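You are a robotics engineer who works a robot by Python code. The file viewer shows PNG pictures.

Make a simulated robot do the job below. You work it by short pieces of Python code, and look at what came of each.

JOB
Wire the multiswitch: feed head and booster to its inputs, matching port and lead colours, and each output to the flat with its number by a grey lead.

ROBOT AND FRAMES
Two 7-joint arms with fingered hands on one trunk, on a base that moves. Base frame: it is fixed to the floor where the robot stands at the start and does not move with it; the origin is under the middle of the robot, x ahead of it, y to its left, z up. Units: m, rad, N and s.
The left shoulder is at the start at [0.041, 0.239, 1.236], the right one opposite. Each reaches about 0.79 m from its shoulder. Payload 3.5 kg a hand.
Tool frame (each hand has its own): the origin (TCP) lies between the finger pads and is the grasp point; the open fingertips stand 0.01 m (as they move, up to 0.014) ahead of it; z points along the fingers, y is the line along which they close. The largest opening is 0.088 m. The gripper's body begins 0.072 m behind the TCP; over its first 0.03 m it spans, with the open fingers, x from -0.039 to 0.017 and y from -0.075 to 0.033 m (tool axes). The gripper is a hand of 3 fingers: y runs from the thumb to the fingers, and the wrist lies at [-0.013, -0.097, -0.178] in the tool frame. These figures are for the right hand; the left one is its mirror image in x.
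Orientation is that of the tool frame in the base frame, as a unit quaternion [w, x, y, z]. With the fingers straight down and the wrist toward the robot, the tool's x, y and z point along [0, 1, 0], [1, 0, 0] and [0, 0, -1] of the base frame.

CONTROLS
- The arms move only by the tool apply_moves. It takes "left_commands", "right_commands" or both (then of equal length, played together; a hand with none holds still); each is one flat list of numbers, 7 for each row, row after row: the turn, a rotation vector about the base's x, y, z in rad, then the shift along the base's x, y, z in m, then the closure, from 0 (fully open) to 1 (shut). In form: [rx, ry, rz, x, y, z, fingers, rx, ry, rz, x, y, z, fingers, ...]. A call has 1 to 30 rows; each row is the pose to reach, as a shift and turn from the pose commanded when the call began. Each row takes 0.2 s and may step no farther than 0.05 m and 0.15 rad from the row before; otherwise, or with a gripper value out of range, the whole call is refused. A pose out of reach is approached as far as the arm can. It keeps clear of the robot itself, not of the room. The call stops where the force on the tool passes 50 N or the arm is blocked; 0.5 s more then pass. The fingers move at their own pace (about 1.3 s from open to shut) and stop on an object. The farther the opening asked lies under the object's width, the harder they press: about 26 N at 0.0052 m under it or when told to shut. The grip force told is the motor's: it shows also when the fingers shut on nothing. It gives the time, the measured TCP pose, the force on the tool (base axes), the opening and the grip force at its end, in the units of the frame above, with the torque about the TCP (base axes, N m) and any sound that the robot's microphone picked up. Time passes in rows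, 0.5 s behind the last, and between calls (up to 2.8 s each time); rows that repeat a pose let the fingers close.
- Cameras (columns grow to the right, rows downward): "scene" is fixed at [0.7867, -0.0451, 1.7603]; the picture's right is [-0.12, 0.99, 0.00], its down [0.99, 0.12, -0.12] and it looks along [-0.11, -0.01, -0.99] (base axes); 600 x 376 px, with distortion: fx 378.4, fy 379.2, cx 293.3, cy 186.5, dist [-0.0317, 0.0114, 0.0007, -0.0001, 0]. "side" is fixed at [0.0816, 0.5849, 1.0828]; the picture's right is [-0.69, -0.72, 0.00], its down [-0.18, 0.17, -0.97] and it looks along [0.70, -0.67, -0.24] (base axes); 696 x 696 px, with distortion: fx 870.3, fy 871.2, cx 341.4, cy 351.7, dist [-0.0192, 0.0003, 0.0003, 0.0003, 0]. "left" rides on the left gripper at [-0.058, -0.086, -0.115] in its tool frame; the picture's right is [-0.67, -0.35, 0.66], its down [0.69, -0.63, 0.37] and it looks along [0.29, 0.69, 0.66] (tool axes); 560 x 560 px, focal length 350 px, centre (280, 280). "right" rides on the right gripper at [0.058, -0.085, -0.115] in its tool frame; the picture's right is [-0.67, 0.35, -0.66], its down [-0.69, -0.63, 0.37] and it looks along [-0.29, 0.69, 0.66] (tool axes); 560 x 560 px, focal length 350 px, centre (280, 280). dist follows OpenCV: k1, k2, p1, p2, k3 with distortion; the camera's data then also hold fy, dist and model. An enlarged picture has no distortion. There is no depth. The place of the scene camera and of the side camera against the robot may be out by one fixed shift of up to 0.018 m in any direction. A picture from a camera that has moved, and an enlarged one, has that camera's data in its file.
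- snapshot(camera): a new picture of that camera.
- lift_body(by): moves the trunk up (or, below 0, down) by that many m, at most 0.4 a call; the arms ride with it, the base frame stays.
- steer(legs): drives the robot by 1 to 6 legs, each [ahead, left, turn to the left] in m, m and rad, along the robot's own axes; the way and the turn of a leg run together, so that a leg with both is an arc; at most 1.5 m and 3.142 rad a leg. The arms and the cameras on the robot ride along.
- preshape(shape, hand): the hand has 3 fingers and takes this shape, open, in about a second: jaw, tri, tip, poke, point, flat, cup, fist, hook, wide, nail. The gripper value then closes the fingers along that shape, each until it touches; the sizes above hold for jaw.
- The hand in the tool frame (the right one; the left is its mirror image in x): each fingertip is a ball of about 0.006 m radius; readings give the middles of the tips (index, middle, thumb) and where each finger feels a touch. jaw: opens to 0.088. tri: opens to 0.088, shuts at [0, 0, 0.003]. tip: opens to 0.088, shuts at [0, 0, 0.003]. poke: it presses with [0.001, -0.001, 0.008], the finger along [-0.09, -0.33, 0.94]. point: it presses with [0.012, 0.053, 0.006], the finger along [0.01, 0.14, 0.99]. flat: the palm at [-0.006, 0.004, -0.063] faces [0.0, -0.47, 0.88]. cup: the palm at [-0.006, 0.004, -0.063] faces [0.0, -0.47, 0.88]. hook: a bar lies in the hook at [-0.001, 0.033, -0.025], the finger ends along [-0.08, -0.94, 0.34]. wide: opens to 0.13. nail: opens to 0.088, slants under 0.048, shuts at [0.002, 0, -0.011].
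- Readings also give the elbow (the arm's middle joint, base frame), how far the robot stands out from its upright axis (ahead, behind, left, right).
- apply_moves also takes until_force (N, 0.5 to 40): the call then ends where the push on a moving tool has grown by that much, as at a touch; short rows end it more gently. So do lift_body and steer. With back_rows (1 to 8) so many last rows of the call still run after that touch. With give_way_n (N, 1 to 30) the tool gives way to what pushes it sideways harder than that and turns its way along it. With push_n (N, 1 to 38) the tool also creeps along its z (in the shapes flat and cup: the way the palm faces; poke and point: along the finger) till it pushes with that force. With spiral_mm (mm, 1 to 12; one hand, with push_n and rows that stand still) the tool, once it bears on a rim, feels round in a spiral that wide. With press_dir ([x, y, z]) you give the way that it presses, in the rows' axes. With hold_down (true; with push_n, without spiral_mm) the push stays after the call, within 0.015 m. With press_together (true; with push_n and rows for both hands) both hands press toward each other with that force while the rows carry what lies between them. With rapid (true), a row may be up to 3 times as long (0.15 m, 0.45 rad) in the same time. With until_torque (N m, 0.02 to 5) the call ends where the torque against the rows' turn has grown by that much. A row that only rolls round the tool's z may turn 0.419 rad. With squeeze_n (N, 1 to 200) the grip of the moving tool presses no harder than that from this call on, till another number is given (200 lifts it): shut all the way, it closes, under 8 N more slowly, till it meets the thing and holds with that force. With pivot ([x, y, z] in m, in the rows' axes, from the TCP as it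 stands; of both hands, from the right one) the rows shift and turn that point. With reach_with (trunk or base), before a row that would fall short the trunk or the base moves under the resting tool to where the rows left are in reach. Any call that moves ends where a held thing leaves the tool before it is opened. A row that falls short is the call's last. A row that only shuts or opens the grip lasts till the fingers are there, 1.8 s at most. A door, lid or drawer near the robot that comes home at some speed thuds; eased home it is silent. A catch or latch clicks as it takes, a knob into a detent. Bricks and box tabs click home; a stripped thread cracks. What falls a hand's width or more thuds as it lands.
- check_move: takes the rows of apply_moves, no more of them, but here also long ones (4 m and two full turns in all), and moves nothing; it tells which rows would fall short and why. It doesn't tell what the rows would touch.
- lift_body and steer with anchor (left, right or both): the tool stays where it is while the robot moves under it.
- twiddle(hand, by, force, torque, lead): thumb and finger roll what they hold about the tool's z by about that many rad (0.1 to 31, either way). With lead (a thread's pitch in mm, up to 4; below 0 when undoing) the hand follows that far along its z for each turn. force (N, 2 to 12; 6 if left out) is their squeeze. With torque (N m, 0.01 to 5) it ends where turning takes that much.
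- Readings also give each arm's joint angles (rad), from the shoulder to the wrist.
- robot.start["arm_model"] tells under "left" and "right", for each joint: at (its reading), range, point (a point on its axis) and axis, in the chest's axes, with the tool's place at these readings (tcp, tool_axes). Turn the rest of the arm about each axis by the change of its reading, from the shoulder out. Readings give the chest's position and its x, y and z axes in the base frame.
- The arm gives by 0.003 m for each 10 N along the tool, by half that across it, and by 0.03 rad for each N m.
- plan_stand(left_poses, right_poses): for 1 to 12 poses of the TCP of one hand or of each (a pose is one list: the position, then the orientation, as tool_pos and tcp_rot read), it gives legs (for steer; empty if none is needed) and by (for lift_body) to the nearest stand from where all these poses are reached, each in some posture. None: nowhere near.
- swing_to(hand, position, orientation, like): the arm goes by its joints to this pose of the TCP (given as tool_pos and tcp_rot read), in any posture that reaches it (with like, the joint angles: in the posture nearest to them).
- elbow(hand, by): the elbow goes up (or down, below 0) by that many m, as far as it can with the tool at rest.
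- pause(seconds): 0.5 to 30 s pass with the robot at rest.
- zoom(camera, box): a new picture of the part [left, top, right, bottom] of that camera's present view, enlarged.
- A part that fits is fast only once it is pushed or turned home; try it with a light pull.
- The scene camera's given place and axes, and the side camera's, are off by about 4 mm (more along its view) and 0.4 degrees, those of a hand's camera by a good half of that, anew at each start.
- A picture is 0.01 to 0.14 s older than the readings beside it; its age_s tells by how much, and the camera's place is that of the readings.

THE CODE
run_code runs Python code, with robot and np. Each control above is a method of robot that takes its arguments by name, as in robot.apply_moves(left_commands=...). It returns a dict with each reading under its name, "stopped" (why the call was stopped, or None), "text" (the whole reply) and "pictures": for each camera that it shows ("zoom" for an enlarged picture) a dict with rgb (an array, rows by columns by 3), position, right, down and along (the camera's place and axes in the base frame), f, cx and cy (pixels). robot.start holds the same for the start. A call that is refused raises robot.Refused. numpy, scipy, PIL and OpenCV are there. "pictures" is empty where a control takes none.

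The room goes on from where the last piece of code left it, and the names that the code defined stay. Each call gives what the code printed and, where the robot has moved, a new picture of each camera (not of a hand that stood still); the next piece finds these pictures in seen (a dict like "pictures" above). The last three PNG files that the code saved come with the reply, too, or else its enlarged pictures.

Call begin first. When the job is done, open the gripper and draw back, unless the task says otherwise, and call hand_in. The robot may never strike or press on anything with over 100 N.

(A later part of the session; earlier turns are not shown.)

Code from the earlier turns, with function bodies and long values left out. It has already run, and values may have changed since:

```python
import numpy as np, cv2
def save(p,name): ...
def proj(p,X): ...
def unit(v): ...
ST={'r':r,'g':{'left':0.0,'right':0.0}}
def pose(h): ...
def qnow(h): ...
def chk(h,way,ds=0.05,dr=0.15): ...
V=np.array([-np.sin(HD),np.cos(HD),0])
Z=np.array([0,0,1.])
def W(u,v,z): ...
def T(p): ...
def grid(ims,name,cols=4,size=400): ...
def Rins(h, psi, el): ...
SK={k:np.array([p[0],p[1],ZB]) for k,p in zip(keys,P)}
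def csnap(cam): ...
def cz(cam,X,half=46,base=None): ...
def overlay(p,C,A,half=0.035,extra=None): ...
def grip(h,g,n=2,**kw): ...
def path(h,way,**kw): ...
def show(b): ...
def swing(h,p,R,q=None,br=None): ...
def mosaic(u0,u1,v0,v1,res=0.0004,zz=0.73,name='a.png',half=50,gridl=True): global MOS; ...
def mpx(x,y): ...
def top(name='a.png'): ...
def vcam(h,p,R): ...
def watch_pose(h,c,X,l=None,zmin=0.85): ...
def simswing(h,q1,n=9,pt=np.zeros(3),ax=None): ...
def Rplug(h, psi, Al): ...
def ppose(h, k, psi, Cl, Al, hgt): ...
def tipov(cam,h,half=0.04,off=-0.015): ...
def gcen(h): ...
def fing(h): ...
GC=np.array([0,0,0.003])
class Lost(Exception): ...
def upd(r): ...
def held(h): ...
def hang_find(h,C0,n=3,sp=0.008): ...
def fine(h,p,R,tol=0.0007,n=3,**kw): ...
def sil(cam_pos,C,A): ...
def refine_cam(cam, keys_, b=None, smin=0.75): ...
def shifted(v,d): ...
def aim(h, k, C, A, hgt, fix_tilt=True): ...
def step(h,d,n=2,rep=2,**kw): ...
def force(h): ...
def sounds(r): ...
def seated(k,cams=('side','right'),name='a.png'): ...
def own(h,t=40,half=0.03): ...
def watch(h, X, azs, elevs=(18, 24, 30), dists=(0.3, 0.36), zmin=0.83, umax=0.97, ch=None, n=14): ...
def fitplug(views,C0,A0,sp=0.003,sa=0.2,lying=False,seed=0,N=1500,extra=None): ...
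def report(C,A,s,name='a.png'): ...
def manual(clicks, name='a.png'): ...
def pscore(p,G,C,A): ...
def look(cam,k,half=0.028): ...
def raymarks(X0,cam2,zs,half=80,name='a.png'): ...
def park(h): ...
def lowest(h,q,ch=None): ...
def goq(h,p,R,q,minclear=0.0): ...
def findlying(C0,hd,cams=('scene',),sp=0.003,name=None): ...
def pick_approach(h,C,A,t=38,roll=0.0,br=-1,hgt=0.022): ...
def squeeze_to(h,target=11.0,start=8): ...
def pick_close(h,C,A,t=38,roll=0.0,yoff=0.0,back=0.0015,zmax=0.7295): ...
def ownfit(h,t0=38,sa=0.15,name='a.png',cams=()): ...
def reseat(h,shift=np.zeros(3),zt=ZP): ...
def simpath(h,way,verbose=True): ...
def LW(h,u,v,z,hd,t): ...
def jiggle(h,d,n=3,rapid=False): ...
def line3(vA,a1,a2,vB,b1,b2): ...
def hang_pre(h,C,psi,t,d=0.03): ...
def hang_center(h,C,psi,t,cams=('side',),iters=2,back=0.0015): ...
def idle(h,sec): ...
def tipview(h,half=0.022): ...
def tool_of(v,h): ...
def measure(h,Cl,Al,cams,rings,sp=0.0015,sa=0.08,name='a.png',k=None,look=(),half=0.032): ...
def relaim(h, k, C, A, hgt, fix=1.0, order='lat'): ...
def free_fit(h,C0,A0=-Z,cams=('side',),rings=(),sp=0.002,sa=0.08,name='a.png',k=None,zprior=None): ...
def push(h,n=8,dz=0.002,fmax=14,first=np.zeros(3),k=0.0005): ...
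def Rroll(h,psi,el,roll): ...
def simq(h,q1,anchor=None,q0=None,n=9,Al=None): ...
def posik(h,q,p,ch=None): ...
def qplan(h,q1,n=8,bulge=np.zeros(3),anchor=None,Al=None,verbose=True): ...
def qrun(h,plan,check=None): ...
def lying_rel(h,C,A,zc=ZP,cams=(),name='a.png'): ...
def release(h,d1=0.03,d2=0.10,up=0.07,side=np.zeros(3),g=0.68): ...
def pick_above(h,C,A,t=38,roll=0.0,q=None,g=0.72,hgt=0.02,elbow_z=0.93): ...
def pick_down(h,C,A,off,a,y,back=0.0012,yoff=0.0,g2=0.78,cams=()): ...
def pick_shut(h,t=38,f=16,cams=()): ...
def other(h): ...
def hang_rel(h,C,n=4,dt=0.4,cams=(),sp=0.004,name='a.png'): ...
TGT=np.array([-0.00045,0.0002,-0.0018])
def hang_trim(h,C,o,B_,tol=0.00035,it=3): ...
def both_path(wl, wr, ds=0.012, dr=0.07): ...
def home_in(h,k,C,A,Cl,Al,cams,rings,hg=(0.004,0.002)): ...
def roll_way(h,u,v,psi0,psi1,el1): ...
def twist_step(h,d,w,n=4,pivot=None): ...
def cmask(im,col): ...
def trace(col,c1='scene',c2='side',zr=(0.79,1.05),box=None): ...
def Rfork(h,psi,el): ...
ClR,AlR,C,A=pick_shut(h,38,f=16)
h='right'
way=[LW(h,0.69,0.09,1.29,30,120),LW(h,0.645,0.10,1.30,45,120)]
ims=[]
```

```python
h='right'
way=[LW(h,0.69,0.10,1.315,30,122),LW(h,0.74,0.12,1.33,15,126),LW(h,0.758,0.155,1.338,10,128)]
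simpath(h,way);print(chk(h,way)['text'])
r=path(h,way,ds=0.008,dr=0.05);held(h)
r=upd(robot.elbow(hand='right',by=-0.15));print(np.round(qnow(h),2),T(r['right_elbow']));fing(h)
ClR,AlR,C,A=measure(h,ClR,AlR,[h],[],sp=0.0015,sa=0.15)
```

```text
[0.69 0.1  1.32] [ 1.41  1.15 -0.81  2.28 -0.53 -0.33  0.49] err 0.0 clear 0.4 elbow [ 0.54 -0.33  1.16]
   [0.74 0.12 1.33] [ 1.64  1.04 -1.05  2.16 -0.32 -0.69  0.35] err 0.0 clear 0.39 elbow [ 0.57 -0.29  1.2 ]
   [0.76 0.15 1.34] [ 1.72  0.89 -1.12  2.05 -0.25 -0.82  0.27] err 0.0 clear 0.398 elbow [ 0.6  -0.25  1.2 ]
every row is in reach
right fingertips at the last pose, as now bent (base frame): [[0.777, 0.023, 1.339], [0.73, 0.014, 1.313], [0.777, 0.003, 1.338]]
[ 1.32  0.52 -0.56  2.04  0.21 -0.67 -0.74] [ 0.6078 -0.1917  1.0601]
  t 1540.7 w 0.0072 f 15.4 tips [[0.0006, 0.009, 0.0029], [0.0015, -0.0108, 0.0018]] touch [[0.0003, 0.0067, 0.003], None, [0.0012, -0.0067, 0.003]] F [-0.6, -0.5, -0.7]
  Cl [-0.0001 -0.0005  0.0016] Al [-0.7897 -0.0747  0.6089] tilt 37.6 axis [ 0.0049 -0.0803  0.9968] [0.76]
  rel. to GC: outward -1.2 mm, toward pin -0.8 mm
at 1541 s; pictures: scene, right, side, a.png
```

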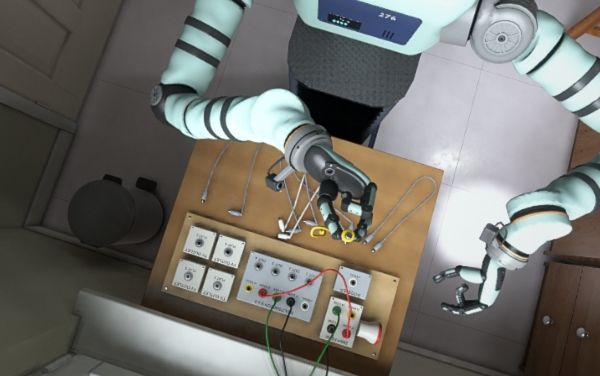

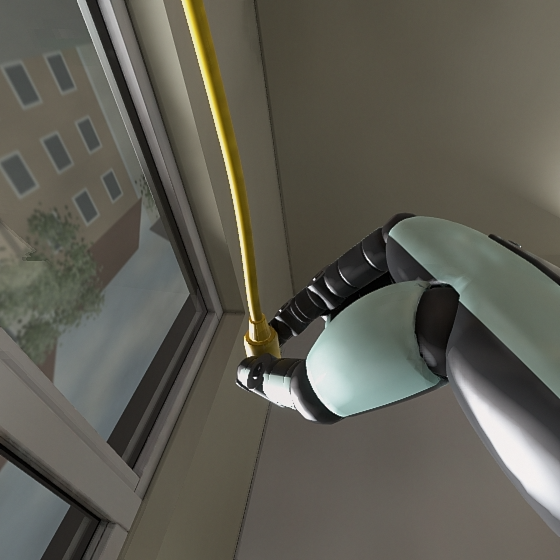

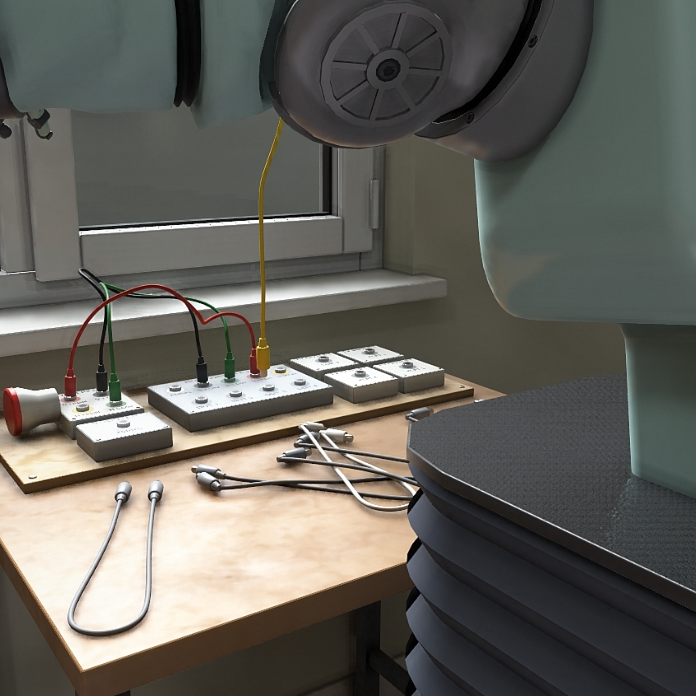

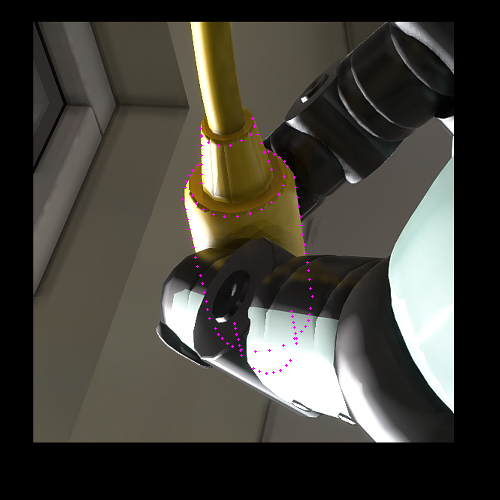

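```python
h='left'
Rh=Rins(h,-0.8,np.radians(55))
way=[(W(0.73,0.30,0.96),Rins(h,-0.9,0.9)),(W(0.70,0.225,0.865),Rh)]
simpath(h,way);print(chk(h,way)['text'])
r=path(h,way,ds=0.02);idle('right',2.0)
sd=csnap('side');lf=csnap('left')
C0=W(0.758,0.16,0.834)
print(proj(sd,C0),proj(lf,C0))
grid([overlay(cz('left',C0,70),C0,-Z,0.05),overlay(cz('side',C0,58),C0,-Z,0.05)],'a.png',2,500)
```

```text
[0.73 0.3  0.96] [ 0.8   1.18 -0.68  2.41  1.03 -1.73  2.69] err 0.0 clear 0.203 elbow [0.47 0.6  1.05]
   [0.7  0.22 0.86] [ 0.74  0.76 -0.95  2.32  0.81 -2.15  2.97] err 0.0002 clear 0.108 elbow [0.49 0.51 0.95]
every row is in reach
left fingertips at the last pose, as now bent (base frame): [[0.749, 0.105, 0.863], [0.71, 0.116, 0.892], [0.71, 0.08, 0.863]]
[[265.6006 361.6211]] [[458.0763 313.2343]]
at 1548 s; pictures: scene, left, side, a.png
```

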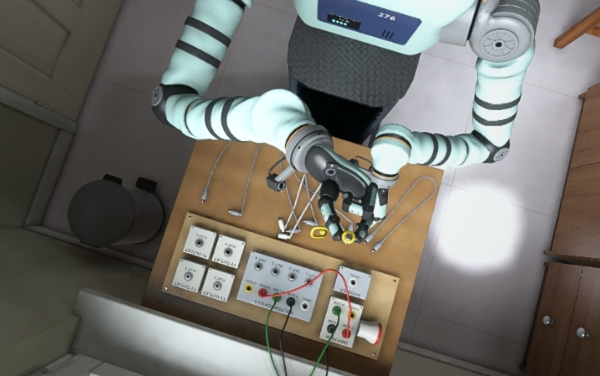

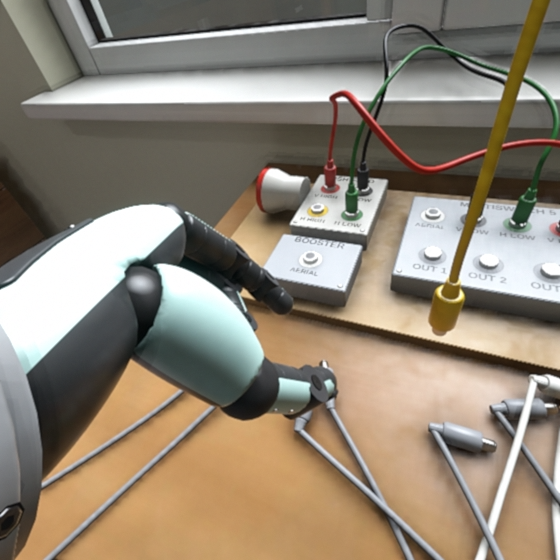

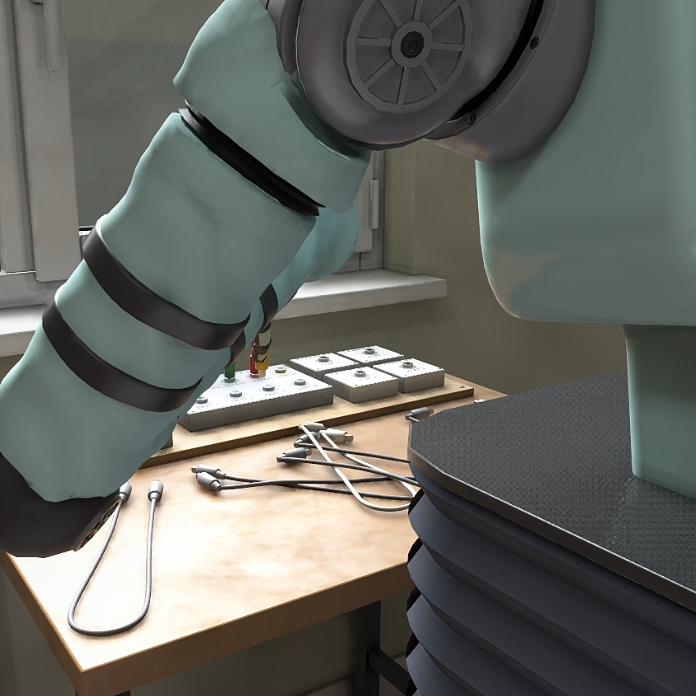

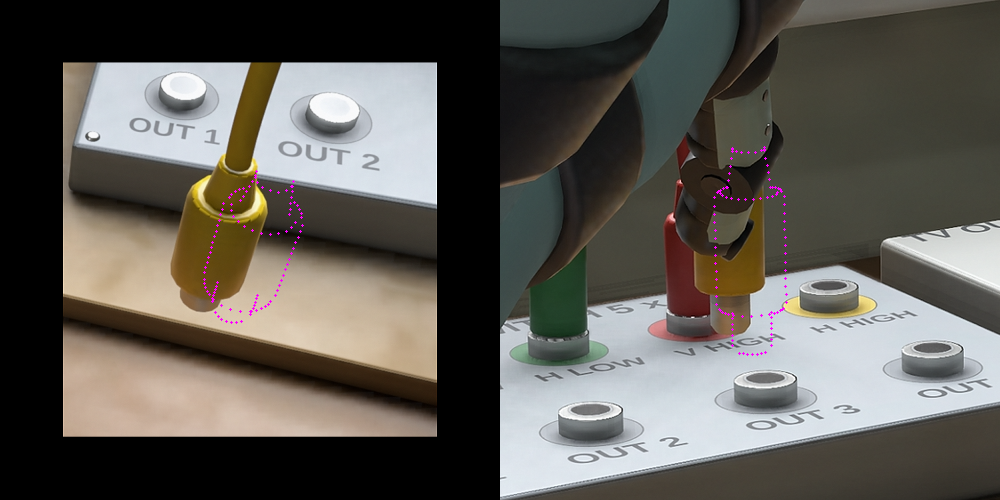

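```python
h='left'
r=upd(robot.elbow(hand='left',by=0.10));print(np.round(qnow(h),2),T(r['left_elbow']))
step(h,0.012*Z+0.01*V,n=2);idle('right',1.6)
C0=W(0.758,0.165,0.838)
o,Cs,B_=hang_rel('left',C0,4,cams=('side',))
```

```text
[ 0.77  0.78 -0.98  2.33  0.83 -2.15  3.01] [0.4957 0.5184 0.9529]
  outward 85.5 lateral -6.6 up -34.8 [0.72, 0.61] [0.7555 0.1659 0.8395] [-0.0001  0.0125 -0.9999]
  outward 85.4 lateral -6.6 up -34.9 [0.74, 0.6] [0.7555 0.1659 0.8395] [-0.0033  0.0137 -0.9999]
  outward 85.5 lateral -6.6 up -34.9 [0.71, 0.61] [0.7556 0.1658 0.8395] [ 0.0006  0.0126 -0.9999]
  outward 85.5 lateral -6.7 up -34.8 [0.72, 0.6] [0.7555 0.1659 0.8395] [-0.0032  0.0137 -0.9999]
at 1554 s; pictures: scene, left, side, a.png
```

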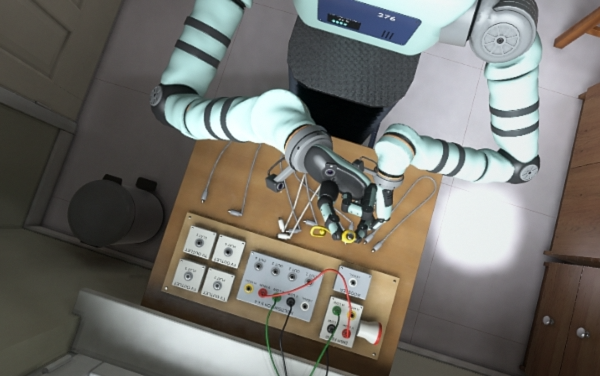

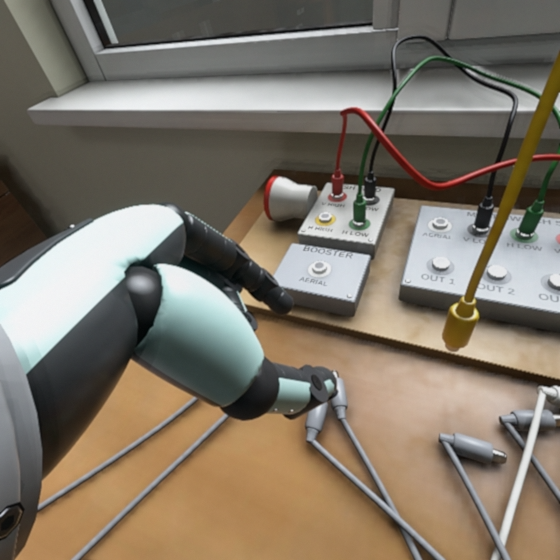

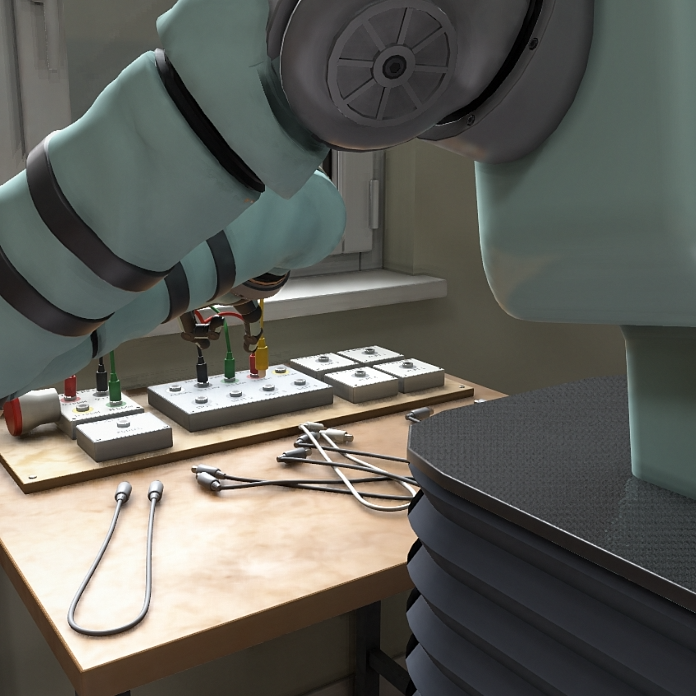

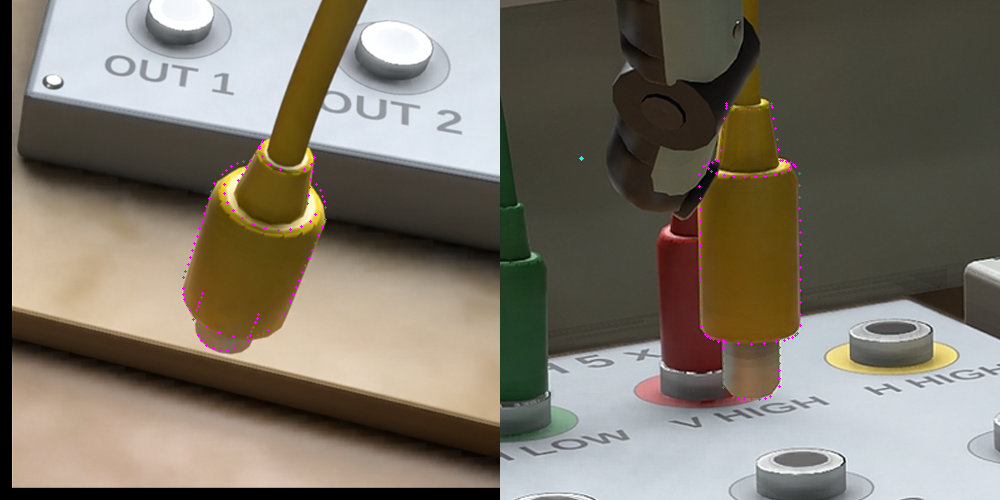

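```python
h='left'
C=Cs.mean(0);print(np.round(qnow(h),2),T(ST['r']['left_elbow']))
for psi in(-0.6,-0.8,-1.0,-1.2):
  for t in (45,55):
    pre,R,pg=hang_pre(h,C,psi,t);print(psi,t);simpath(h,[(pre,R),(pg,R)])
Al_=np.array([np.cos(np.radians(50)),0,np.sin(np.radians(50))]);Cl_=GC.copy()
for psi in(-0.9,-1.1,-1.3,-1.5):
    p,R=ppose(h,'Dyel',psi,Cl_,Al_,0.0);print('Dyel',psi);simpath(h,[(pg,Rins(h,-1.0,0.9)),(p+0.05*Z,R),(p,R)])
```

```text
[ 0.73  0.78 -0.89  2.36  0.86 -2.17  2.95] [0.4883 0.519  0.9486]
-0.6 45
   [0.73 0.18 0.84] [ 0.6   0.44 -0.89  2.09  0.4  -2.1   2.97] err 0.0 clear 0.076 elbow [0.46 0.44 0.88]
   [0.75 0.17 0.84] [ 0.68  0.4  -0.89  1.98  0.41 -2.06  2.96] err 0.0 clear 0.083 elbow [0.48 0.42 0.89]
-0.6 55
   [0.73 0.18 0.84] [ 0.66  0.38 -0.84  2.05  0.65 -2.34  2.97] err 0.0 clear 0.08 elbow [0.48 0.42 0.89]
   [0.75 0.17 0.84] [ 0.74  0.35 -0.85  1.94  0.65 -2.28  2.96] err 0.0 clear 0.086 elbow [0.5 0.4 0.9]
-0.8 45
   [0.73 0.19 0.84] [ 0.76  0.7  -1.05  2.15  0.49 -1.84  2.97] err 0.0002 clear 0.086 elbow [0.5  0.5  0.94]
   [0.75 0.17 0.84] [ 0.82  0.63 -1.05  2.05  0.5  -1.83  2.96] err 0.0 clear 0.086 elbow [0.51 0.47 0.94]
-0.8 55
   [0.73 0.19 0.84] [ 0.81  0.64 -1.    2.12  0.73 -2.05  2.92] err 0.0 clear 0.086 elbow [0.51 0.48 0.94]
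   [0.75 0.17 0.84] [ 0.87  0.57 -1.01  2.01  0.73 -2.02  2.9 ] err 0.0 clear 0.086 elbow [0.53 0.45 0.94]
-1.0 45
   [0.74 0.19 0.84] [ 0.79  0.84 -1.06  2.15  0.45 -1.5   2.76] err 0.0 clear 0.086 elbow [0.5  0.53 0.97]
   [0.75 0.17 0.84] [ 0.84  0.75 -1.07  2.07  0.46 -1.52  2.75] err 0.0 clear 0.086 elbow [0.51 0.5  0.96]
-1.0 55
   [0.74 0.19 0.84] [ 0.85  0.78 -1.03  2.13  0.68 -1.72  2.69] err 0.0 clear 0.086 elbow [0.51 0.51 0.97]
   [0.75 0.17 0.84] [ 0.9   0.69 -1.04  2.04  0.69 -1.73  2.68] err 0.0 clear 0.086 elbow [0.53 0.48 0.96]
-1.2 45
   [0.74 0.2  0.84] [ 0.81  0.94 -1.06  2.11  0.44 -1.15  2.52] err 0.0 clear 0.086 elbow [0.49 0.55 0.99]
   [0.75 0.17 0.84] [ 0.86  0.85 -1.08  2.05  0.46 -1.2   2.52] err 0.0 clear 0.086 elbow [0.51 0.53 0.98]
-1.2 55
   [0.74 0.2  0.84] [ 0.88  0.89 -1.05  2.11  0.66 -1.39  2.44] err 0.0 clear 0.086 elbow [0.51 0.53 0.99]
   [0.75 0.17 0.84] [ 0.93  0.8  -1.07  2.04  0.67 -1.43  2.45] err 0.0 clear 0.086 elbow [0.53 0.51 0.99]
Dyel -0.9
   [0.75 0.17 0.84] [ 0.89  0.72 -1.06  2.05  0.62 -1.65  2.7 ] err 0.0 clear 0.086 elbow [0.53 0.49 0.96]
   [0.94 0.31 0.83] [ 1.08  0.83 -1.06  1.36  0.68 -0.9   2.26] err 0.0 clear 0.027 elbow [0.55 0.51 1.02]
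   [0.94 0.31 0.78] [ 1.03  0.75 -1.08  1.23  0.55 -0.78  2.27] err 0.0 clear -0.023 elbow [0.55 0.49 1.  ]
Dyel -1.1
   [0.75 0.17 0.84] [ 0.89  0.72 -1.06  2.05  0.62 -1.65  2.7 ] err 0.0 clear 0.086 elbow [0.53 0.49 0.96]
   [0.94 0.31 0.83] [ 1.14  0.89 -1.18  1.29  0.84 -0.61  1.95] err 0.0001 clear 0.027 elbow [0.56 0.51 1.04]
   [0.94 0.31 0.78] [ 1.08  0.8  -1.18  1.16  0.73 -0.5   1.93] err 0.0 clear -0.023 elbow [0.56 0.5  1.02]
Dyel -1.3
   [0.75 0.17 0.84] [ 0.89  0.72 -1.06  2.05  0.62 -1.65  2.7 ] err 0.0 clear 0.086 elbow [0.53 0.49 0.96]
   [0.94 0.31 0.83] [ 1.33  0.92 -1.51  1.17  1.32 -0.26  1.41] err 0.0 clear 0.027 elbow [0.57 0.51 1.08]
   [0.94 0.31 0.78] [ 1.29  0.82 -1.59  1.03  1.42 -0.13  1.26] err 0.0001 clear -0.023 elbow [0.58 0.49 1.06]
Dyel -1.5
   [0.75 0.17 0.84] [ 0.89  0.72 -1.06  2.05  0.62 -1.65  2.7 ] err 0.0 clear 0.086 elbow [0.53 0.49 0.96]
   [0.94 0.31 0.83] [ 1.22  0.85 -1.24  0.99  2.11 -0.47  0.43] err 0.0 clear 0.027 elbow [0.57 0.5  1.05]
   [0.94 0.31 0.78] [ 1.12  0.72 -1.12  0.81  2.17 -0.5   0.21] err 0.0001 clear -0.023 elbow [0.57 0.47 1.02]
at 1554 s; pictures: none, as the robot has not moved
```

```python
h='left'
pre,R,pg=hang_pre(h,C,-1.1,55)
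path(h,[(pre-0.015*unit(R[:,2]*[1,1,0])+0.005*Z,R),(pre,R)],ds=0.012);idle('right',0.8)
o,Cs,B_=hang_rel('left',C,2,cams=('side',),name=None);C=Cs.mean(0)
pre,R,pg=hang_pre(h,C,-1.1,55)
path(h,[(pg,R)],ds=0.006);idle('right',1.2)
o,Cs,B_=hang_rel('left',C,2,sp=0.002)
o,B_=hang_trim(h,C,o,B_)
```

```text
outward 32.3 lateral -1.1 up 0.2 [0.74, 0.24] [0.7565 0.1636 0.8399] [-0.0086 -0.0024 -1.    ]
  outward 32.2 lateral -1.6 up 0.2 [0.7, 0.28] [0.756  0.1636 0.84  ] [ 0.0056 -0.0049 -1.    ]
  outward 1.2 lateral 2.1 up -3.0 [0.71] [0.758  0.163  0.8394] [ 0.0116  0.0095 -0.9999]
  outward 1.4 lateral 1.9 up -3.0 [0.7] [0.7579 0.1629 0.8394] [ 0.0053 -0.0049 -1.    ]
  outward 2.1 lateral -0.5 up -0.8 [0.71] [0.7588 0.1621 0.8391] [ 0.012  -0.0073 -0.9999]
  outward 1.3 lateral -0.9 up -0.6 [0.69] [0.7581 0.1626 0.8394] [ 0.02    0.007  -0.9998]
  outward -1.1 lateral 0.5 up -2.6 [0.69] [0.7569 0.1626 0.8396] [ 0.0024  0.0006 -1.    ]
  outward -1.1 lateral 0.6 up -2.7 [0.69] [0.7571 0.1626 0.8395] [-0.0052  0.001  -1.    ]
  outward -0.1 lateral 0.6 up -1.6 [0.69] [0.7586 0.1635 0.8392] [ 0.0172  0.0086 -0.9998]
  outward -0.1 lateral 0.6 up -1.7 [0.7] [0.7586 0.1635 0.8392] [ 0.0145  0.0086 -0.9999]
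at 1570 s; pictures: scene, left, side, a.png
```

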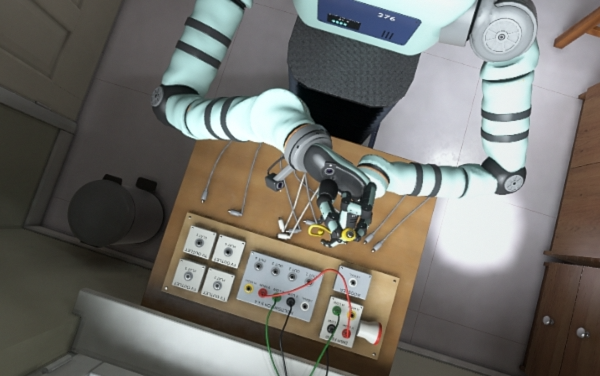

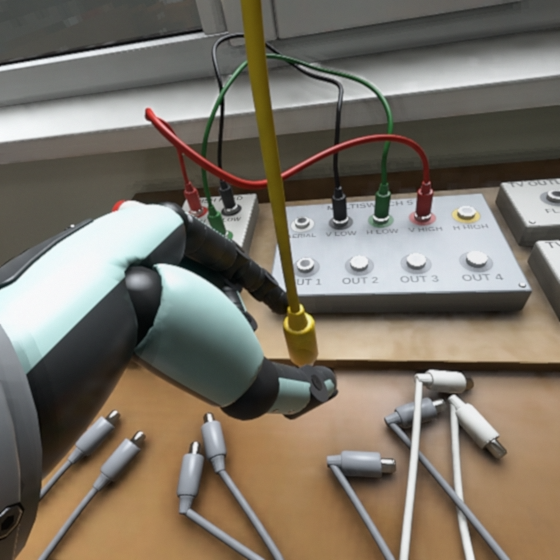

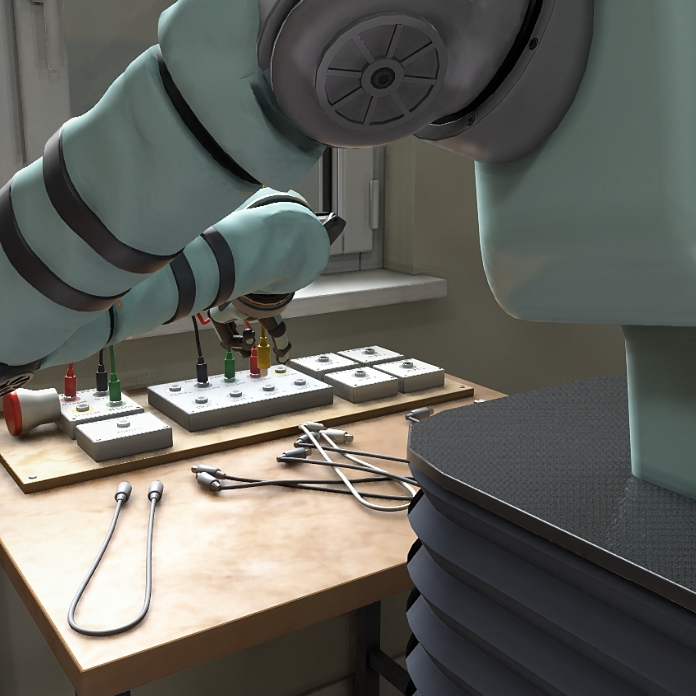

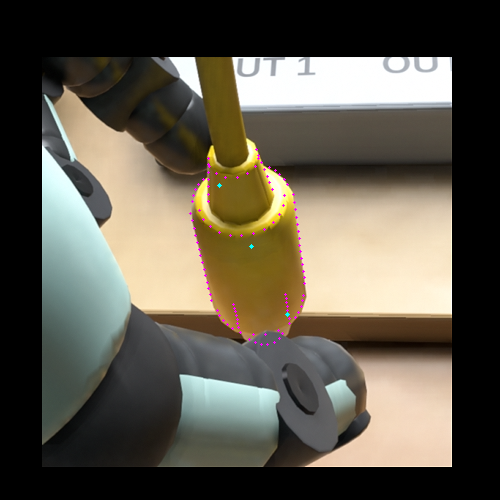

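```python
h='left'
r=grip(h,1.0,8,squeeze_n=5);fing(h);held(h)
ClL,AlL,C,A=ownfit(h,55)
r=grip(h,1.0,3,squeeze_n=11);fing(h);held(h)
ClL,AlL,C,A=measure(h,ClL,AlL,[h],[],sp=0.001,sa=0.08)
print(ST['r']['right_finger_force'],ST['r']['right_gripper_width'])
```

```text
t 1572.5 w 0.0074 f 3.2 tips [[-0.0013, 0.0084, 0.0045], [-0.0005, -0.013, 0.0035]] touch [[-0.0018, 0.0061, 0.0041], None, [-0.0007, -0.0094, 0.0035]] F [-0.03, 0.09, -0.11]
  Cl [ 0.0002 -0.0014  0.0059] Al [0.5831 0.0102 0.8123] tilt 54.3 axis [ 0.0022  0.016  -0.9999] [0.91]
  rel. to GC: outward 1.5 mm, toward pin 2.5 mm
  t 1573.3 w 0.0051 f 5.0 tips [[-0.0013, 0.0084, 0.0045], [-0.0008, -0.0129, 0.0028]] touch [[-0.0018, 0.0045, 0.0055], None, [-0.0012, -0.0087, 0.0026]] F [-0.18, 0.21, 0.03]
  Cl [-0.0002 -0.0009  0.0066] Al [ 0.5749 -0.0647  0.8156] tilt 54.8 axis [-0.0606 -0.0257 -0.9978] [0.89]
  rel. to GC: outward 2.3 mm, toward pin 2.9 mm
15.9 0.0075
at 1573 s; pictures: scene, left, side, a.png
```

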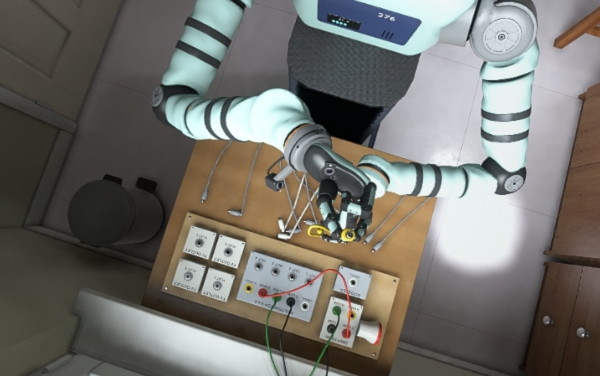

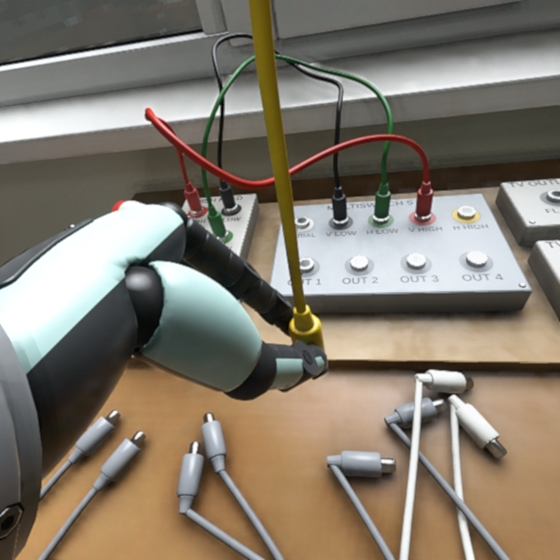

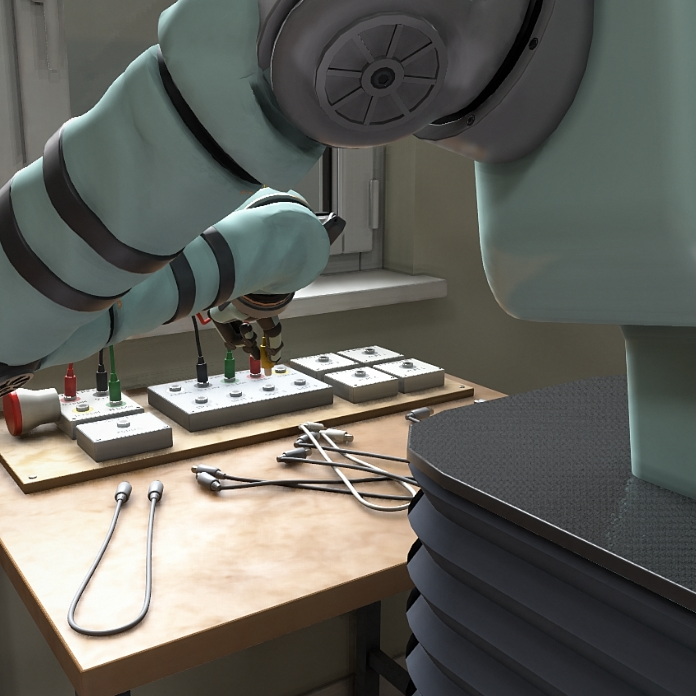

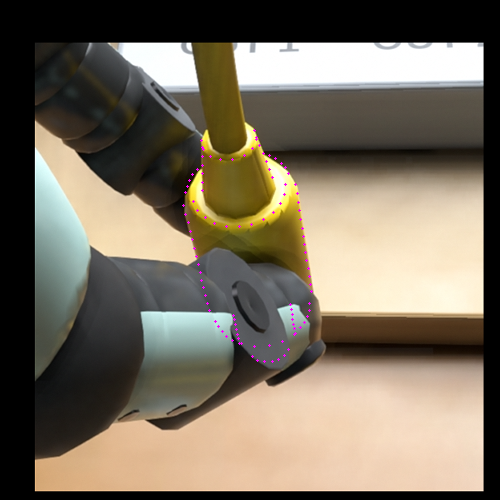

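```python
h='left'
grip(h,0.72,5);idle('right',2.0)
C=W(0.7586,0.1635,0.8392)
o,Cs,B_=hang_rel('left',C,2,sp=0.002)
TGT0=TGT.copy();TGT=np.array([-0.0012,0.0,-0.0012])
o,B_=hang_trim(h,C,o,B_,tol=0.0004)
r=grip(h,1.0,8,squeeze_n=5);fing(h);held(h)
ClL,AlL,C,A=ownfit(h,55)
```

```text
outward -0.1 lateral 1.0 up -2.6 [0.62] [0.759  0.1635 0.8383] [ 0.0147 -0.0207 -0.9997]
  outward 0.3 lateral -0.6 up -1.9 [0.62] [0.7577 0.1626 0.8389] [-0.0244 -0.0149 -0.9996]
  outward -0.7 lateral 0.0 up -2.8 [0.63] [0.7564 0.1615 0.8385] [-0.028  -0.0287 -0.9992]
  outward -0.7 lateral 0.0 up -2.7 [0.63] [0.7564 0.1615 0.8386] [-0.0252 -0.0275 -0.9993]
  outward -1.9 lateral -0.1 up -0.4 [0.63] [0.7583 0.1617 0.8391] [-0.0293 -0.0253 -0.9993]
  outward -1.7 lateral 0.3 up -0.7 [0.63] [0.7587 0.1618 0.8388] [-0.0183 -0.0232 -0.9996]
  outward -1.2 lateral -0.8 up -0.3 [0.64] [0.7572 0.162  0.8392] [-0.0337 -0.0215 -0.9992]
  outward -0.9 lateral -0.3 up -1.1 [0.64] [0.7577 0.1621 0.8383] [-0.0252 -0.0186 -0.9995]
  t 1588.9 w 0.0088 f 5.1 tips [[-0.0003, 0.0118, 0.0035], [-0.0006, -0.0096, 0.003]] touch [[-0.0001, 0.008, 0.0033], None, [-0.0003, -0.0057, 0.0029]] F [-0.09, 0.06, 0.04]
  Cl [0.0012 0.0006 0.0025] Al [ 0.5696 -0.0184  0.8217] tilt 55.3 axis [-0.0166 -0.0122 -0.9998] [0.87]
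  rel. to GC: outward -1.3 mm, toward pin 0.3 mm
at 1589 s; pictures: scene, left, side, a.png
```

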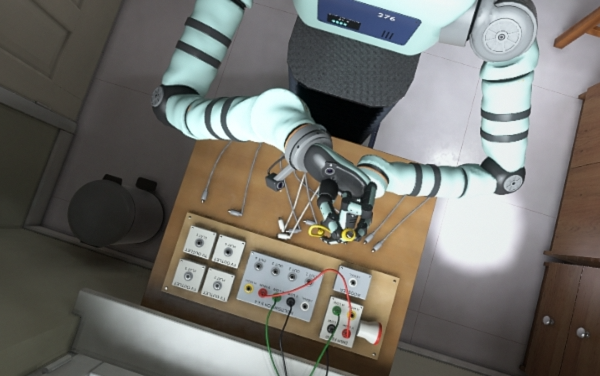

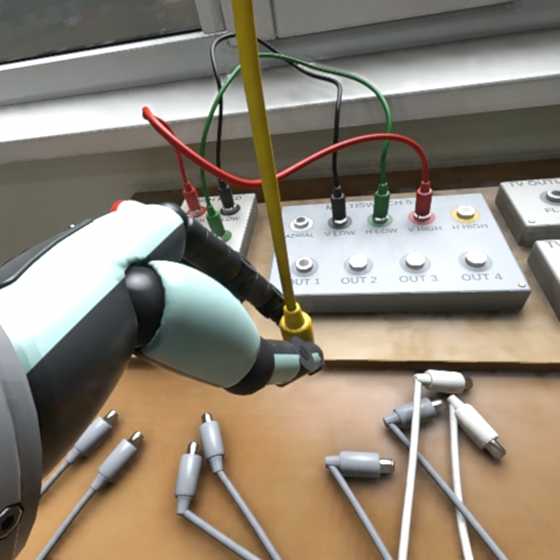

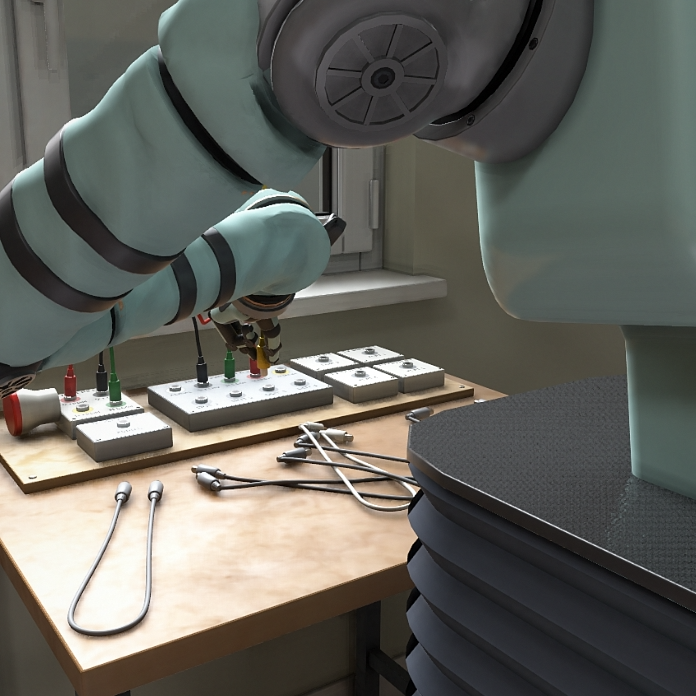

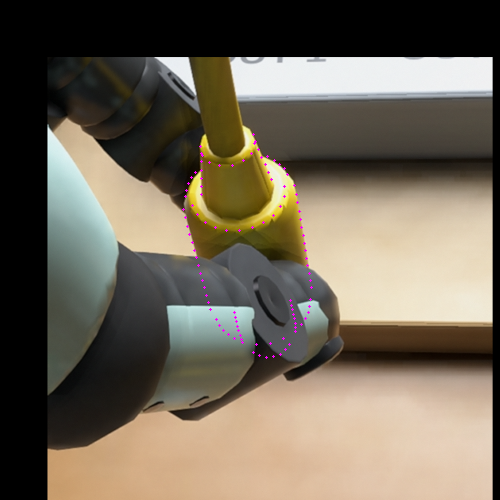

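```python
h='left';TGT=np.array([-0.0008,0.0,-0.0012])
r=grip(h,1.0,3,squeeze_n=11);fing(h);held(h)
ClL,AlL,C,A=measure(h,ClL,AlL,[h],[],sp=0.001,sa=0.08)
psi=-1.25
pD,RD=ppose(h,'Dyel',psi,ClL,AlL,0.02)
R0=pose(h)[1]
wl=[(W(0.77,0.24,0.89),R0),(W(0.83,0.325,0.93),Rplug(h,-1.2,AlL)),(W(0.93,0.325,0.90),RD),(pD+0.03*Z+0.005*V,RD),(pD,RD)]
wr=[LW('right',0.77,0.20,1.34,10,126),LW('right',0.82,0.24,1.35,10,124),LW('right',0.89,0.24,1.33,12,122),LW('right',0.90,0.24,1.28,12,120),LW('right',0.90,0.24,1.25,12,120)]
simpath('left',wl);simpath('right',wr)
print([round(np.linalg.norm(a_[0]-b_[0]),3) for a_,b_ in zip(wl,wr)])
print(chk('left',wl)['text'][:200],chk('right',wr)['text'][:200])
```

```text
t 1589.6 w 0.0081 f 11.2 tips [[-0.002, 0.011, 0.0042], [-0.0006, -0.0096, 0.003]] touch [[-0.0015, 0.0085, 0.0024], None, [-0.0011, -0.0057, 0.0038]] F [-0.23, 0.14, 0.07]
  Cl [0.0006 0.0004 0.0031] Al [ 0.551  -0.025   0.8342] tilt 56.6 axis [-0.0123 -0.0351 -0.9993] [0.88]
  rel. to GC: outward -0.4 mm, toward pin 0.4 mm
   [0.77 0.24 0.89] [ 0.87  0.98 -0.87  2.14  0.84 -1.46  2.4 ] err 0.0 clear 0.133 elbow [0.5  0.55 1.01]
   [0.83 0.32 0.93] [ 0.95  1.2  -0.82  1.92  1.06 -1.06  1.92] err 0.0 clear 0.123 elbow [0.49 0.59 1.07]
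   [0.93 0.32 0.9 ] [ 1.11  0.95 -0.9   1.38  1.19 -0.85  1.47] err 0.0 clear 0.093 elbow [0.55 0.53 1.05]
   [0.94 0.31 0.83] [ 1.06  0.82 -0.93  1.22  1.07 -0.71  1.42] err 0.0 clear 0.028 elbow [0.55 0.5  1.02]
   [0.94 0.31 0.8 ] [ 1.03  0.77 -0.95  1.15  1.02 -0.65  1.4 ] err 0.0 clear -0.002 elbow [0.55 0.49 1.01]
   [0.77 0.2  1.34] [ 1.39  0.38 -0.59  1.9   0.18 -0.7  -0.75] err 0.0 clear 0.262 elbow [ 0.62 -0.15  1.07]
   [0.82 0.24 1.35] [ 1.51  0.3  -0.61  1.6   0.14 -0.55 -0.77] err 0.0 clear 0.29 elbow [ 0.62 -0.11  1.09]
   [0.89 0.24 1.33] [ 1.57  0.31 -0.66  1.3   0.11 -0.23 -0.81] err 0.0 clear 0.307 elbow [ 0.63 -0.11  1.11]
   [0.9  0.24 1.28] [ 1.47  0.27 -0.64  1.3   0.05 -0.19 -0.84] err 0.0 clear 0.273 elbow [ 0.62 -0.1   1.08]
   [0.9  0.24 1.25] [ 1.39  0.24 -0.62  1.31 -0.01 -0.16 -0.87] err 0.0 clear 0.248 elbow [ 0.61 -0.1   1.05]
[np.float64(0.452), np.float64(0.429), np.float64(0.44), np.float64(0.453), np.float64(0.452)]
every row is in reach
left fingertips at the last pose, as now bent (base frame): [[0.99, 0.131, 0.802], [0.971, 0.165, 0.841], [0.969, 0.13, 0.801]] every row is in reach
right fingertips at the last pose, as now bent (base frame): [[0.933, 0.085, 1.251], [0.883, 0.072, 1.231], [0.932, 0.065, 1.251]]
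at 1590 s; pictures: scene, side, a.png
```

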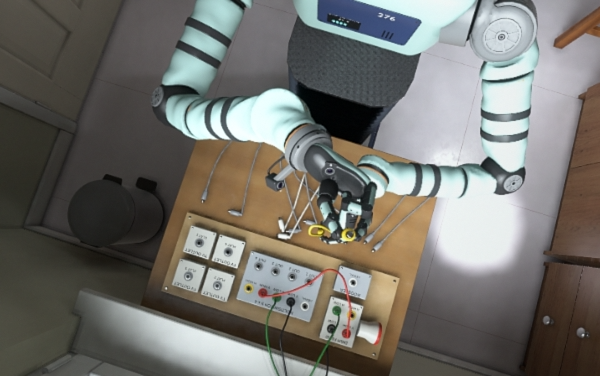

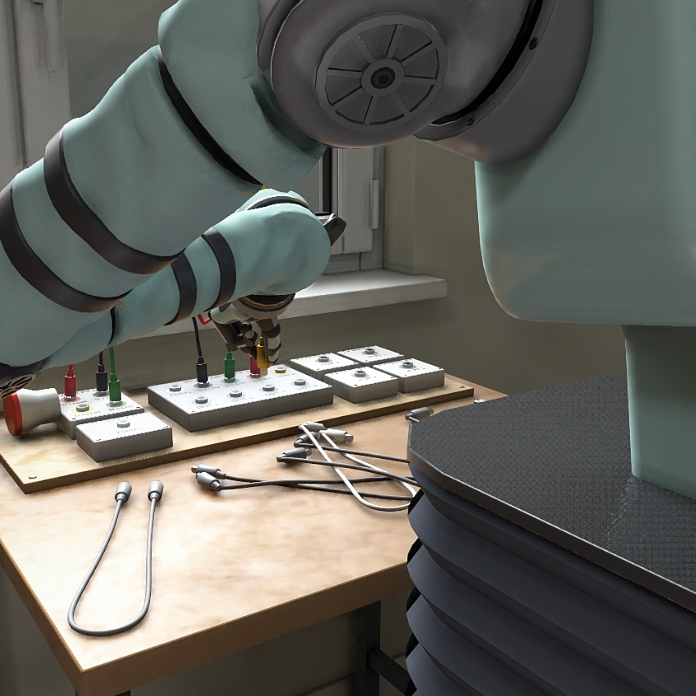

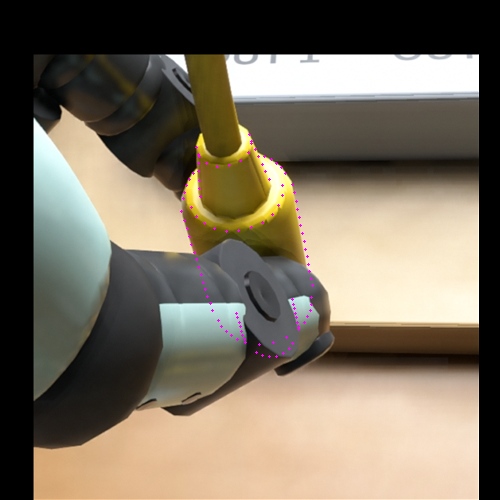

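```python
wr=[(p+0.015*Z,R) for p,R in wr]
r=both_path(wl[:3],wr[:3]);held('left');held('right');print(np.round(force('left'),1),np.round(force('right'),1))
r=both_path(wl[3:],wr[3:],ds=0.01);held('left');held('right');print(np.round(force('left'),1),np.round(force('right'),1))
r=upd(robot.elbow(hand='left',by=0.06));print(np.round(qnow('left'),2),T(r['left_elbow']))
upd(robot.pause(seconds=0.5))
print(list(SK))
ClL,AlL,C,A=measure('left',ClL,AlL,['left','side'],['Dyel'],k='Dyel')
```

```text
[-0.6 -0.2 -0.6] [ 0.1 -0.1  0.7]
[ 0.8 -0.1 -0.3] [ 0.2 -0.3 -0.2]
[ 1.26  0.87 -1.43  1.18  0.96 -0.43  1.73] [0.5709 0.4983 1.0654]
['F1', 'F4', 'F3', 'F2', 'O4', 'O3', 'O2', 'O1', 'Myel', 'Mred', 'Mgrn', 'Mblk', 'Mwht', 'Bwht', 'Dgrn', 'Dyel', 'Dblk', 'Dred']
  left shift [ 0.6 -0.6  0.3] ['Dyel']
  Cl [-0.0003 -0.0004  0.0021] Al [ 0.5559 -0.012   0.8312] tilt 56.2 axis [ 0.0124  0.0091 -0.9999] [0.81, 0.41]
  tip - socket (mm) [ 1.8  1.4 19.3]
  rel. to GC: outward -0.2 mm, toward pin -0.9 mm
at 1601 s; pictures: scene, right, left, side, a.png
```

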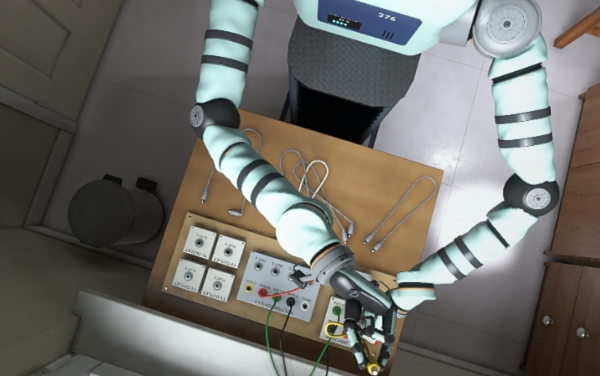

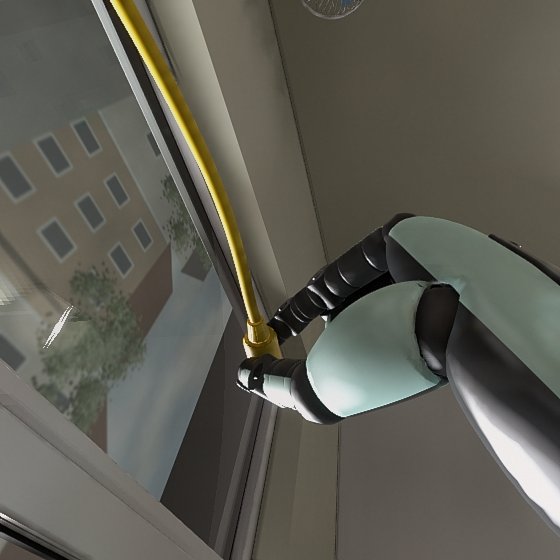

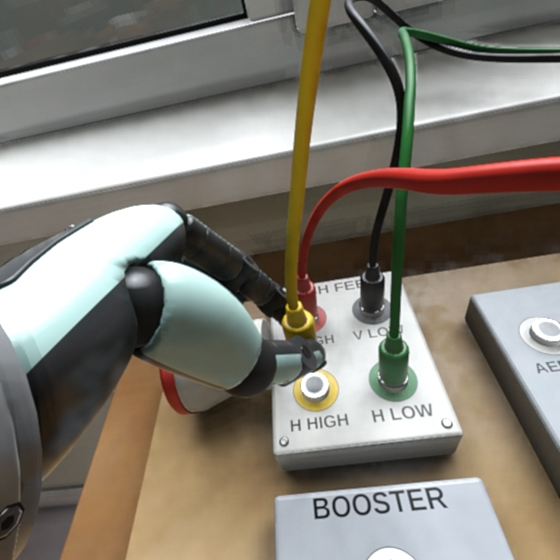

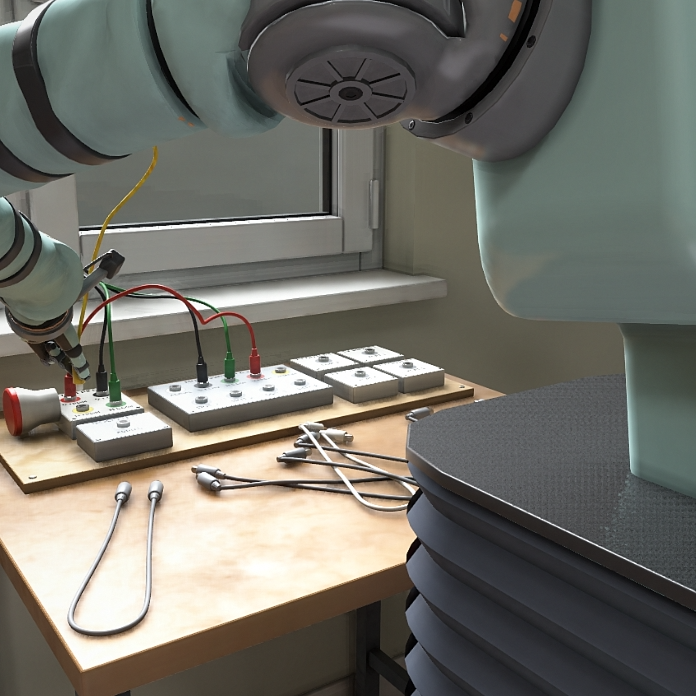

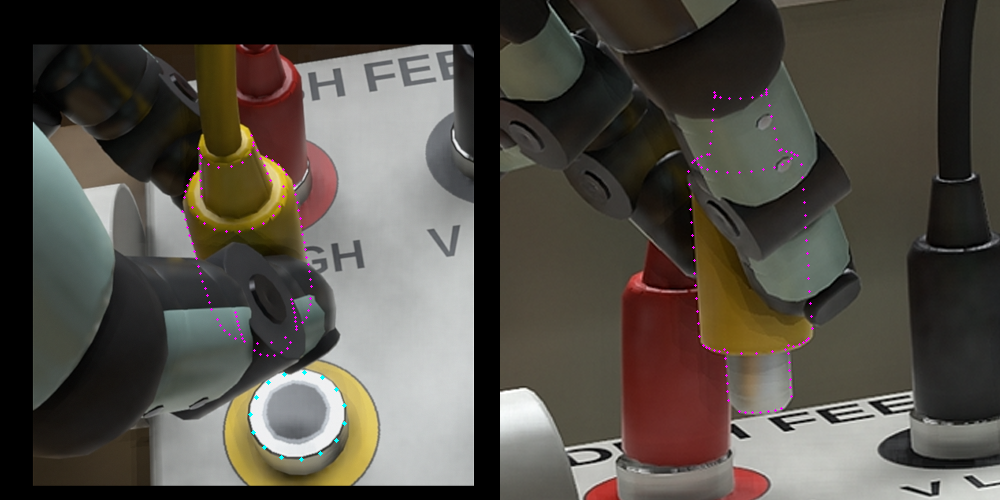

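```python
h='left';k='Dyel'
ClL,AlL,C,A=home_in(h,k,C,A,ClL,AlL,['left','side'],[k])
print(ST['r'].get('left_touch'))
```

```text
moved [ -1.5  -1.2 -15.3] F [-0.1 -0.2 -0.2] None
  left shift [0. 0. 0.] []
  Cl [-0.0004 -0.0018  0.0015] Al [ 0.5775 -0.0712  0.8133] tilt 54.6 axis [-0.0692  0.0108 -0.9975] [0.81, 0.39]
  tip - socket (mm) [-4.   0.4  4.9]
  rel. to GC: outward -0.5 mm, toward pin -1.4 mm
  moved [ 3.1 -0.2 -2.9] F [ 0.2  0.1 -0.6] None
  left shift [0. 0. 0.] []
  Cl [-0.0001  0.0001  0.0024] Al [ 0.5679 -0.0176  0.8229] tilt 55.4 axis [ 0.024   0.0084 -0.9997] [0.78, 0.37]
  tip - socket (mm) [ 2.3 -0.1  1.1]
  rel. to GC: outward -0.3 mm, toward pin -0.6 mm
[[-0.0024, 0.0061, 0.0027], None, [-0.0029, -0.0059, 0.0022]]
at 1605 s; pictures: scene, left, side, a.png
```

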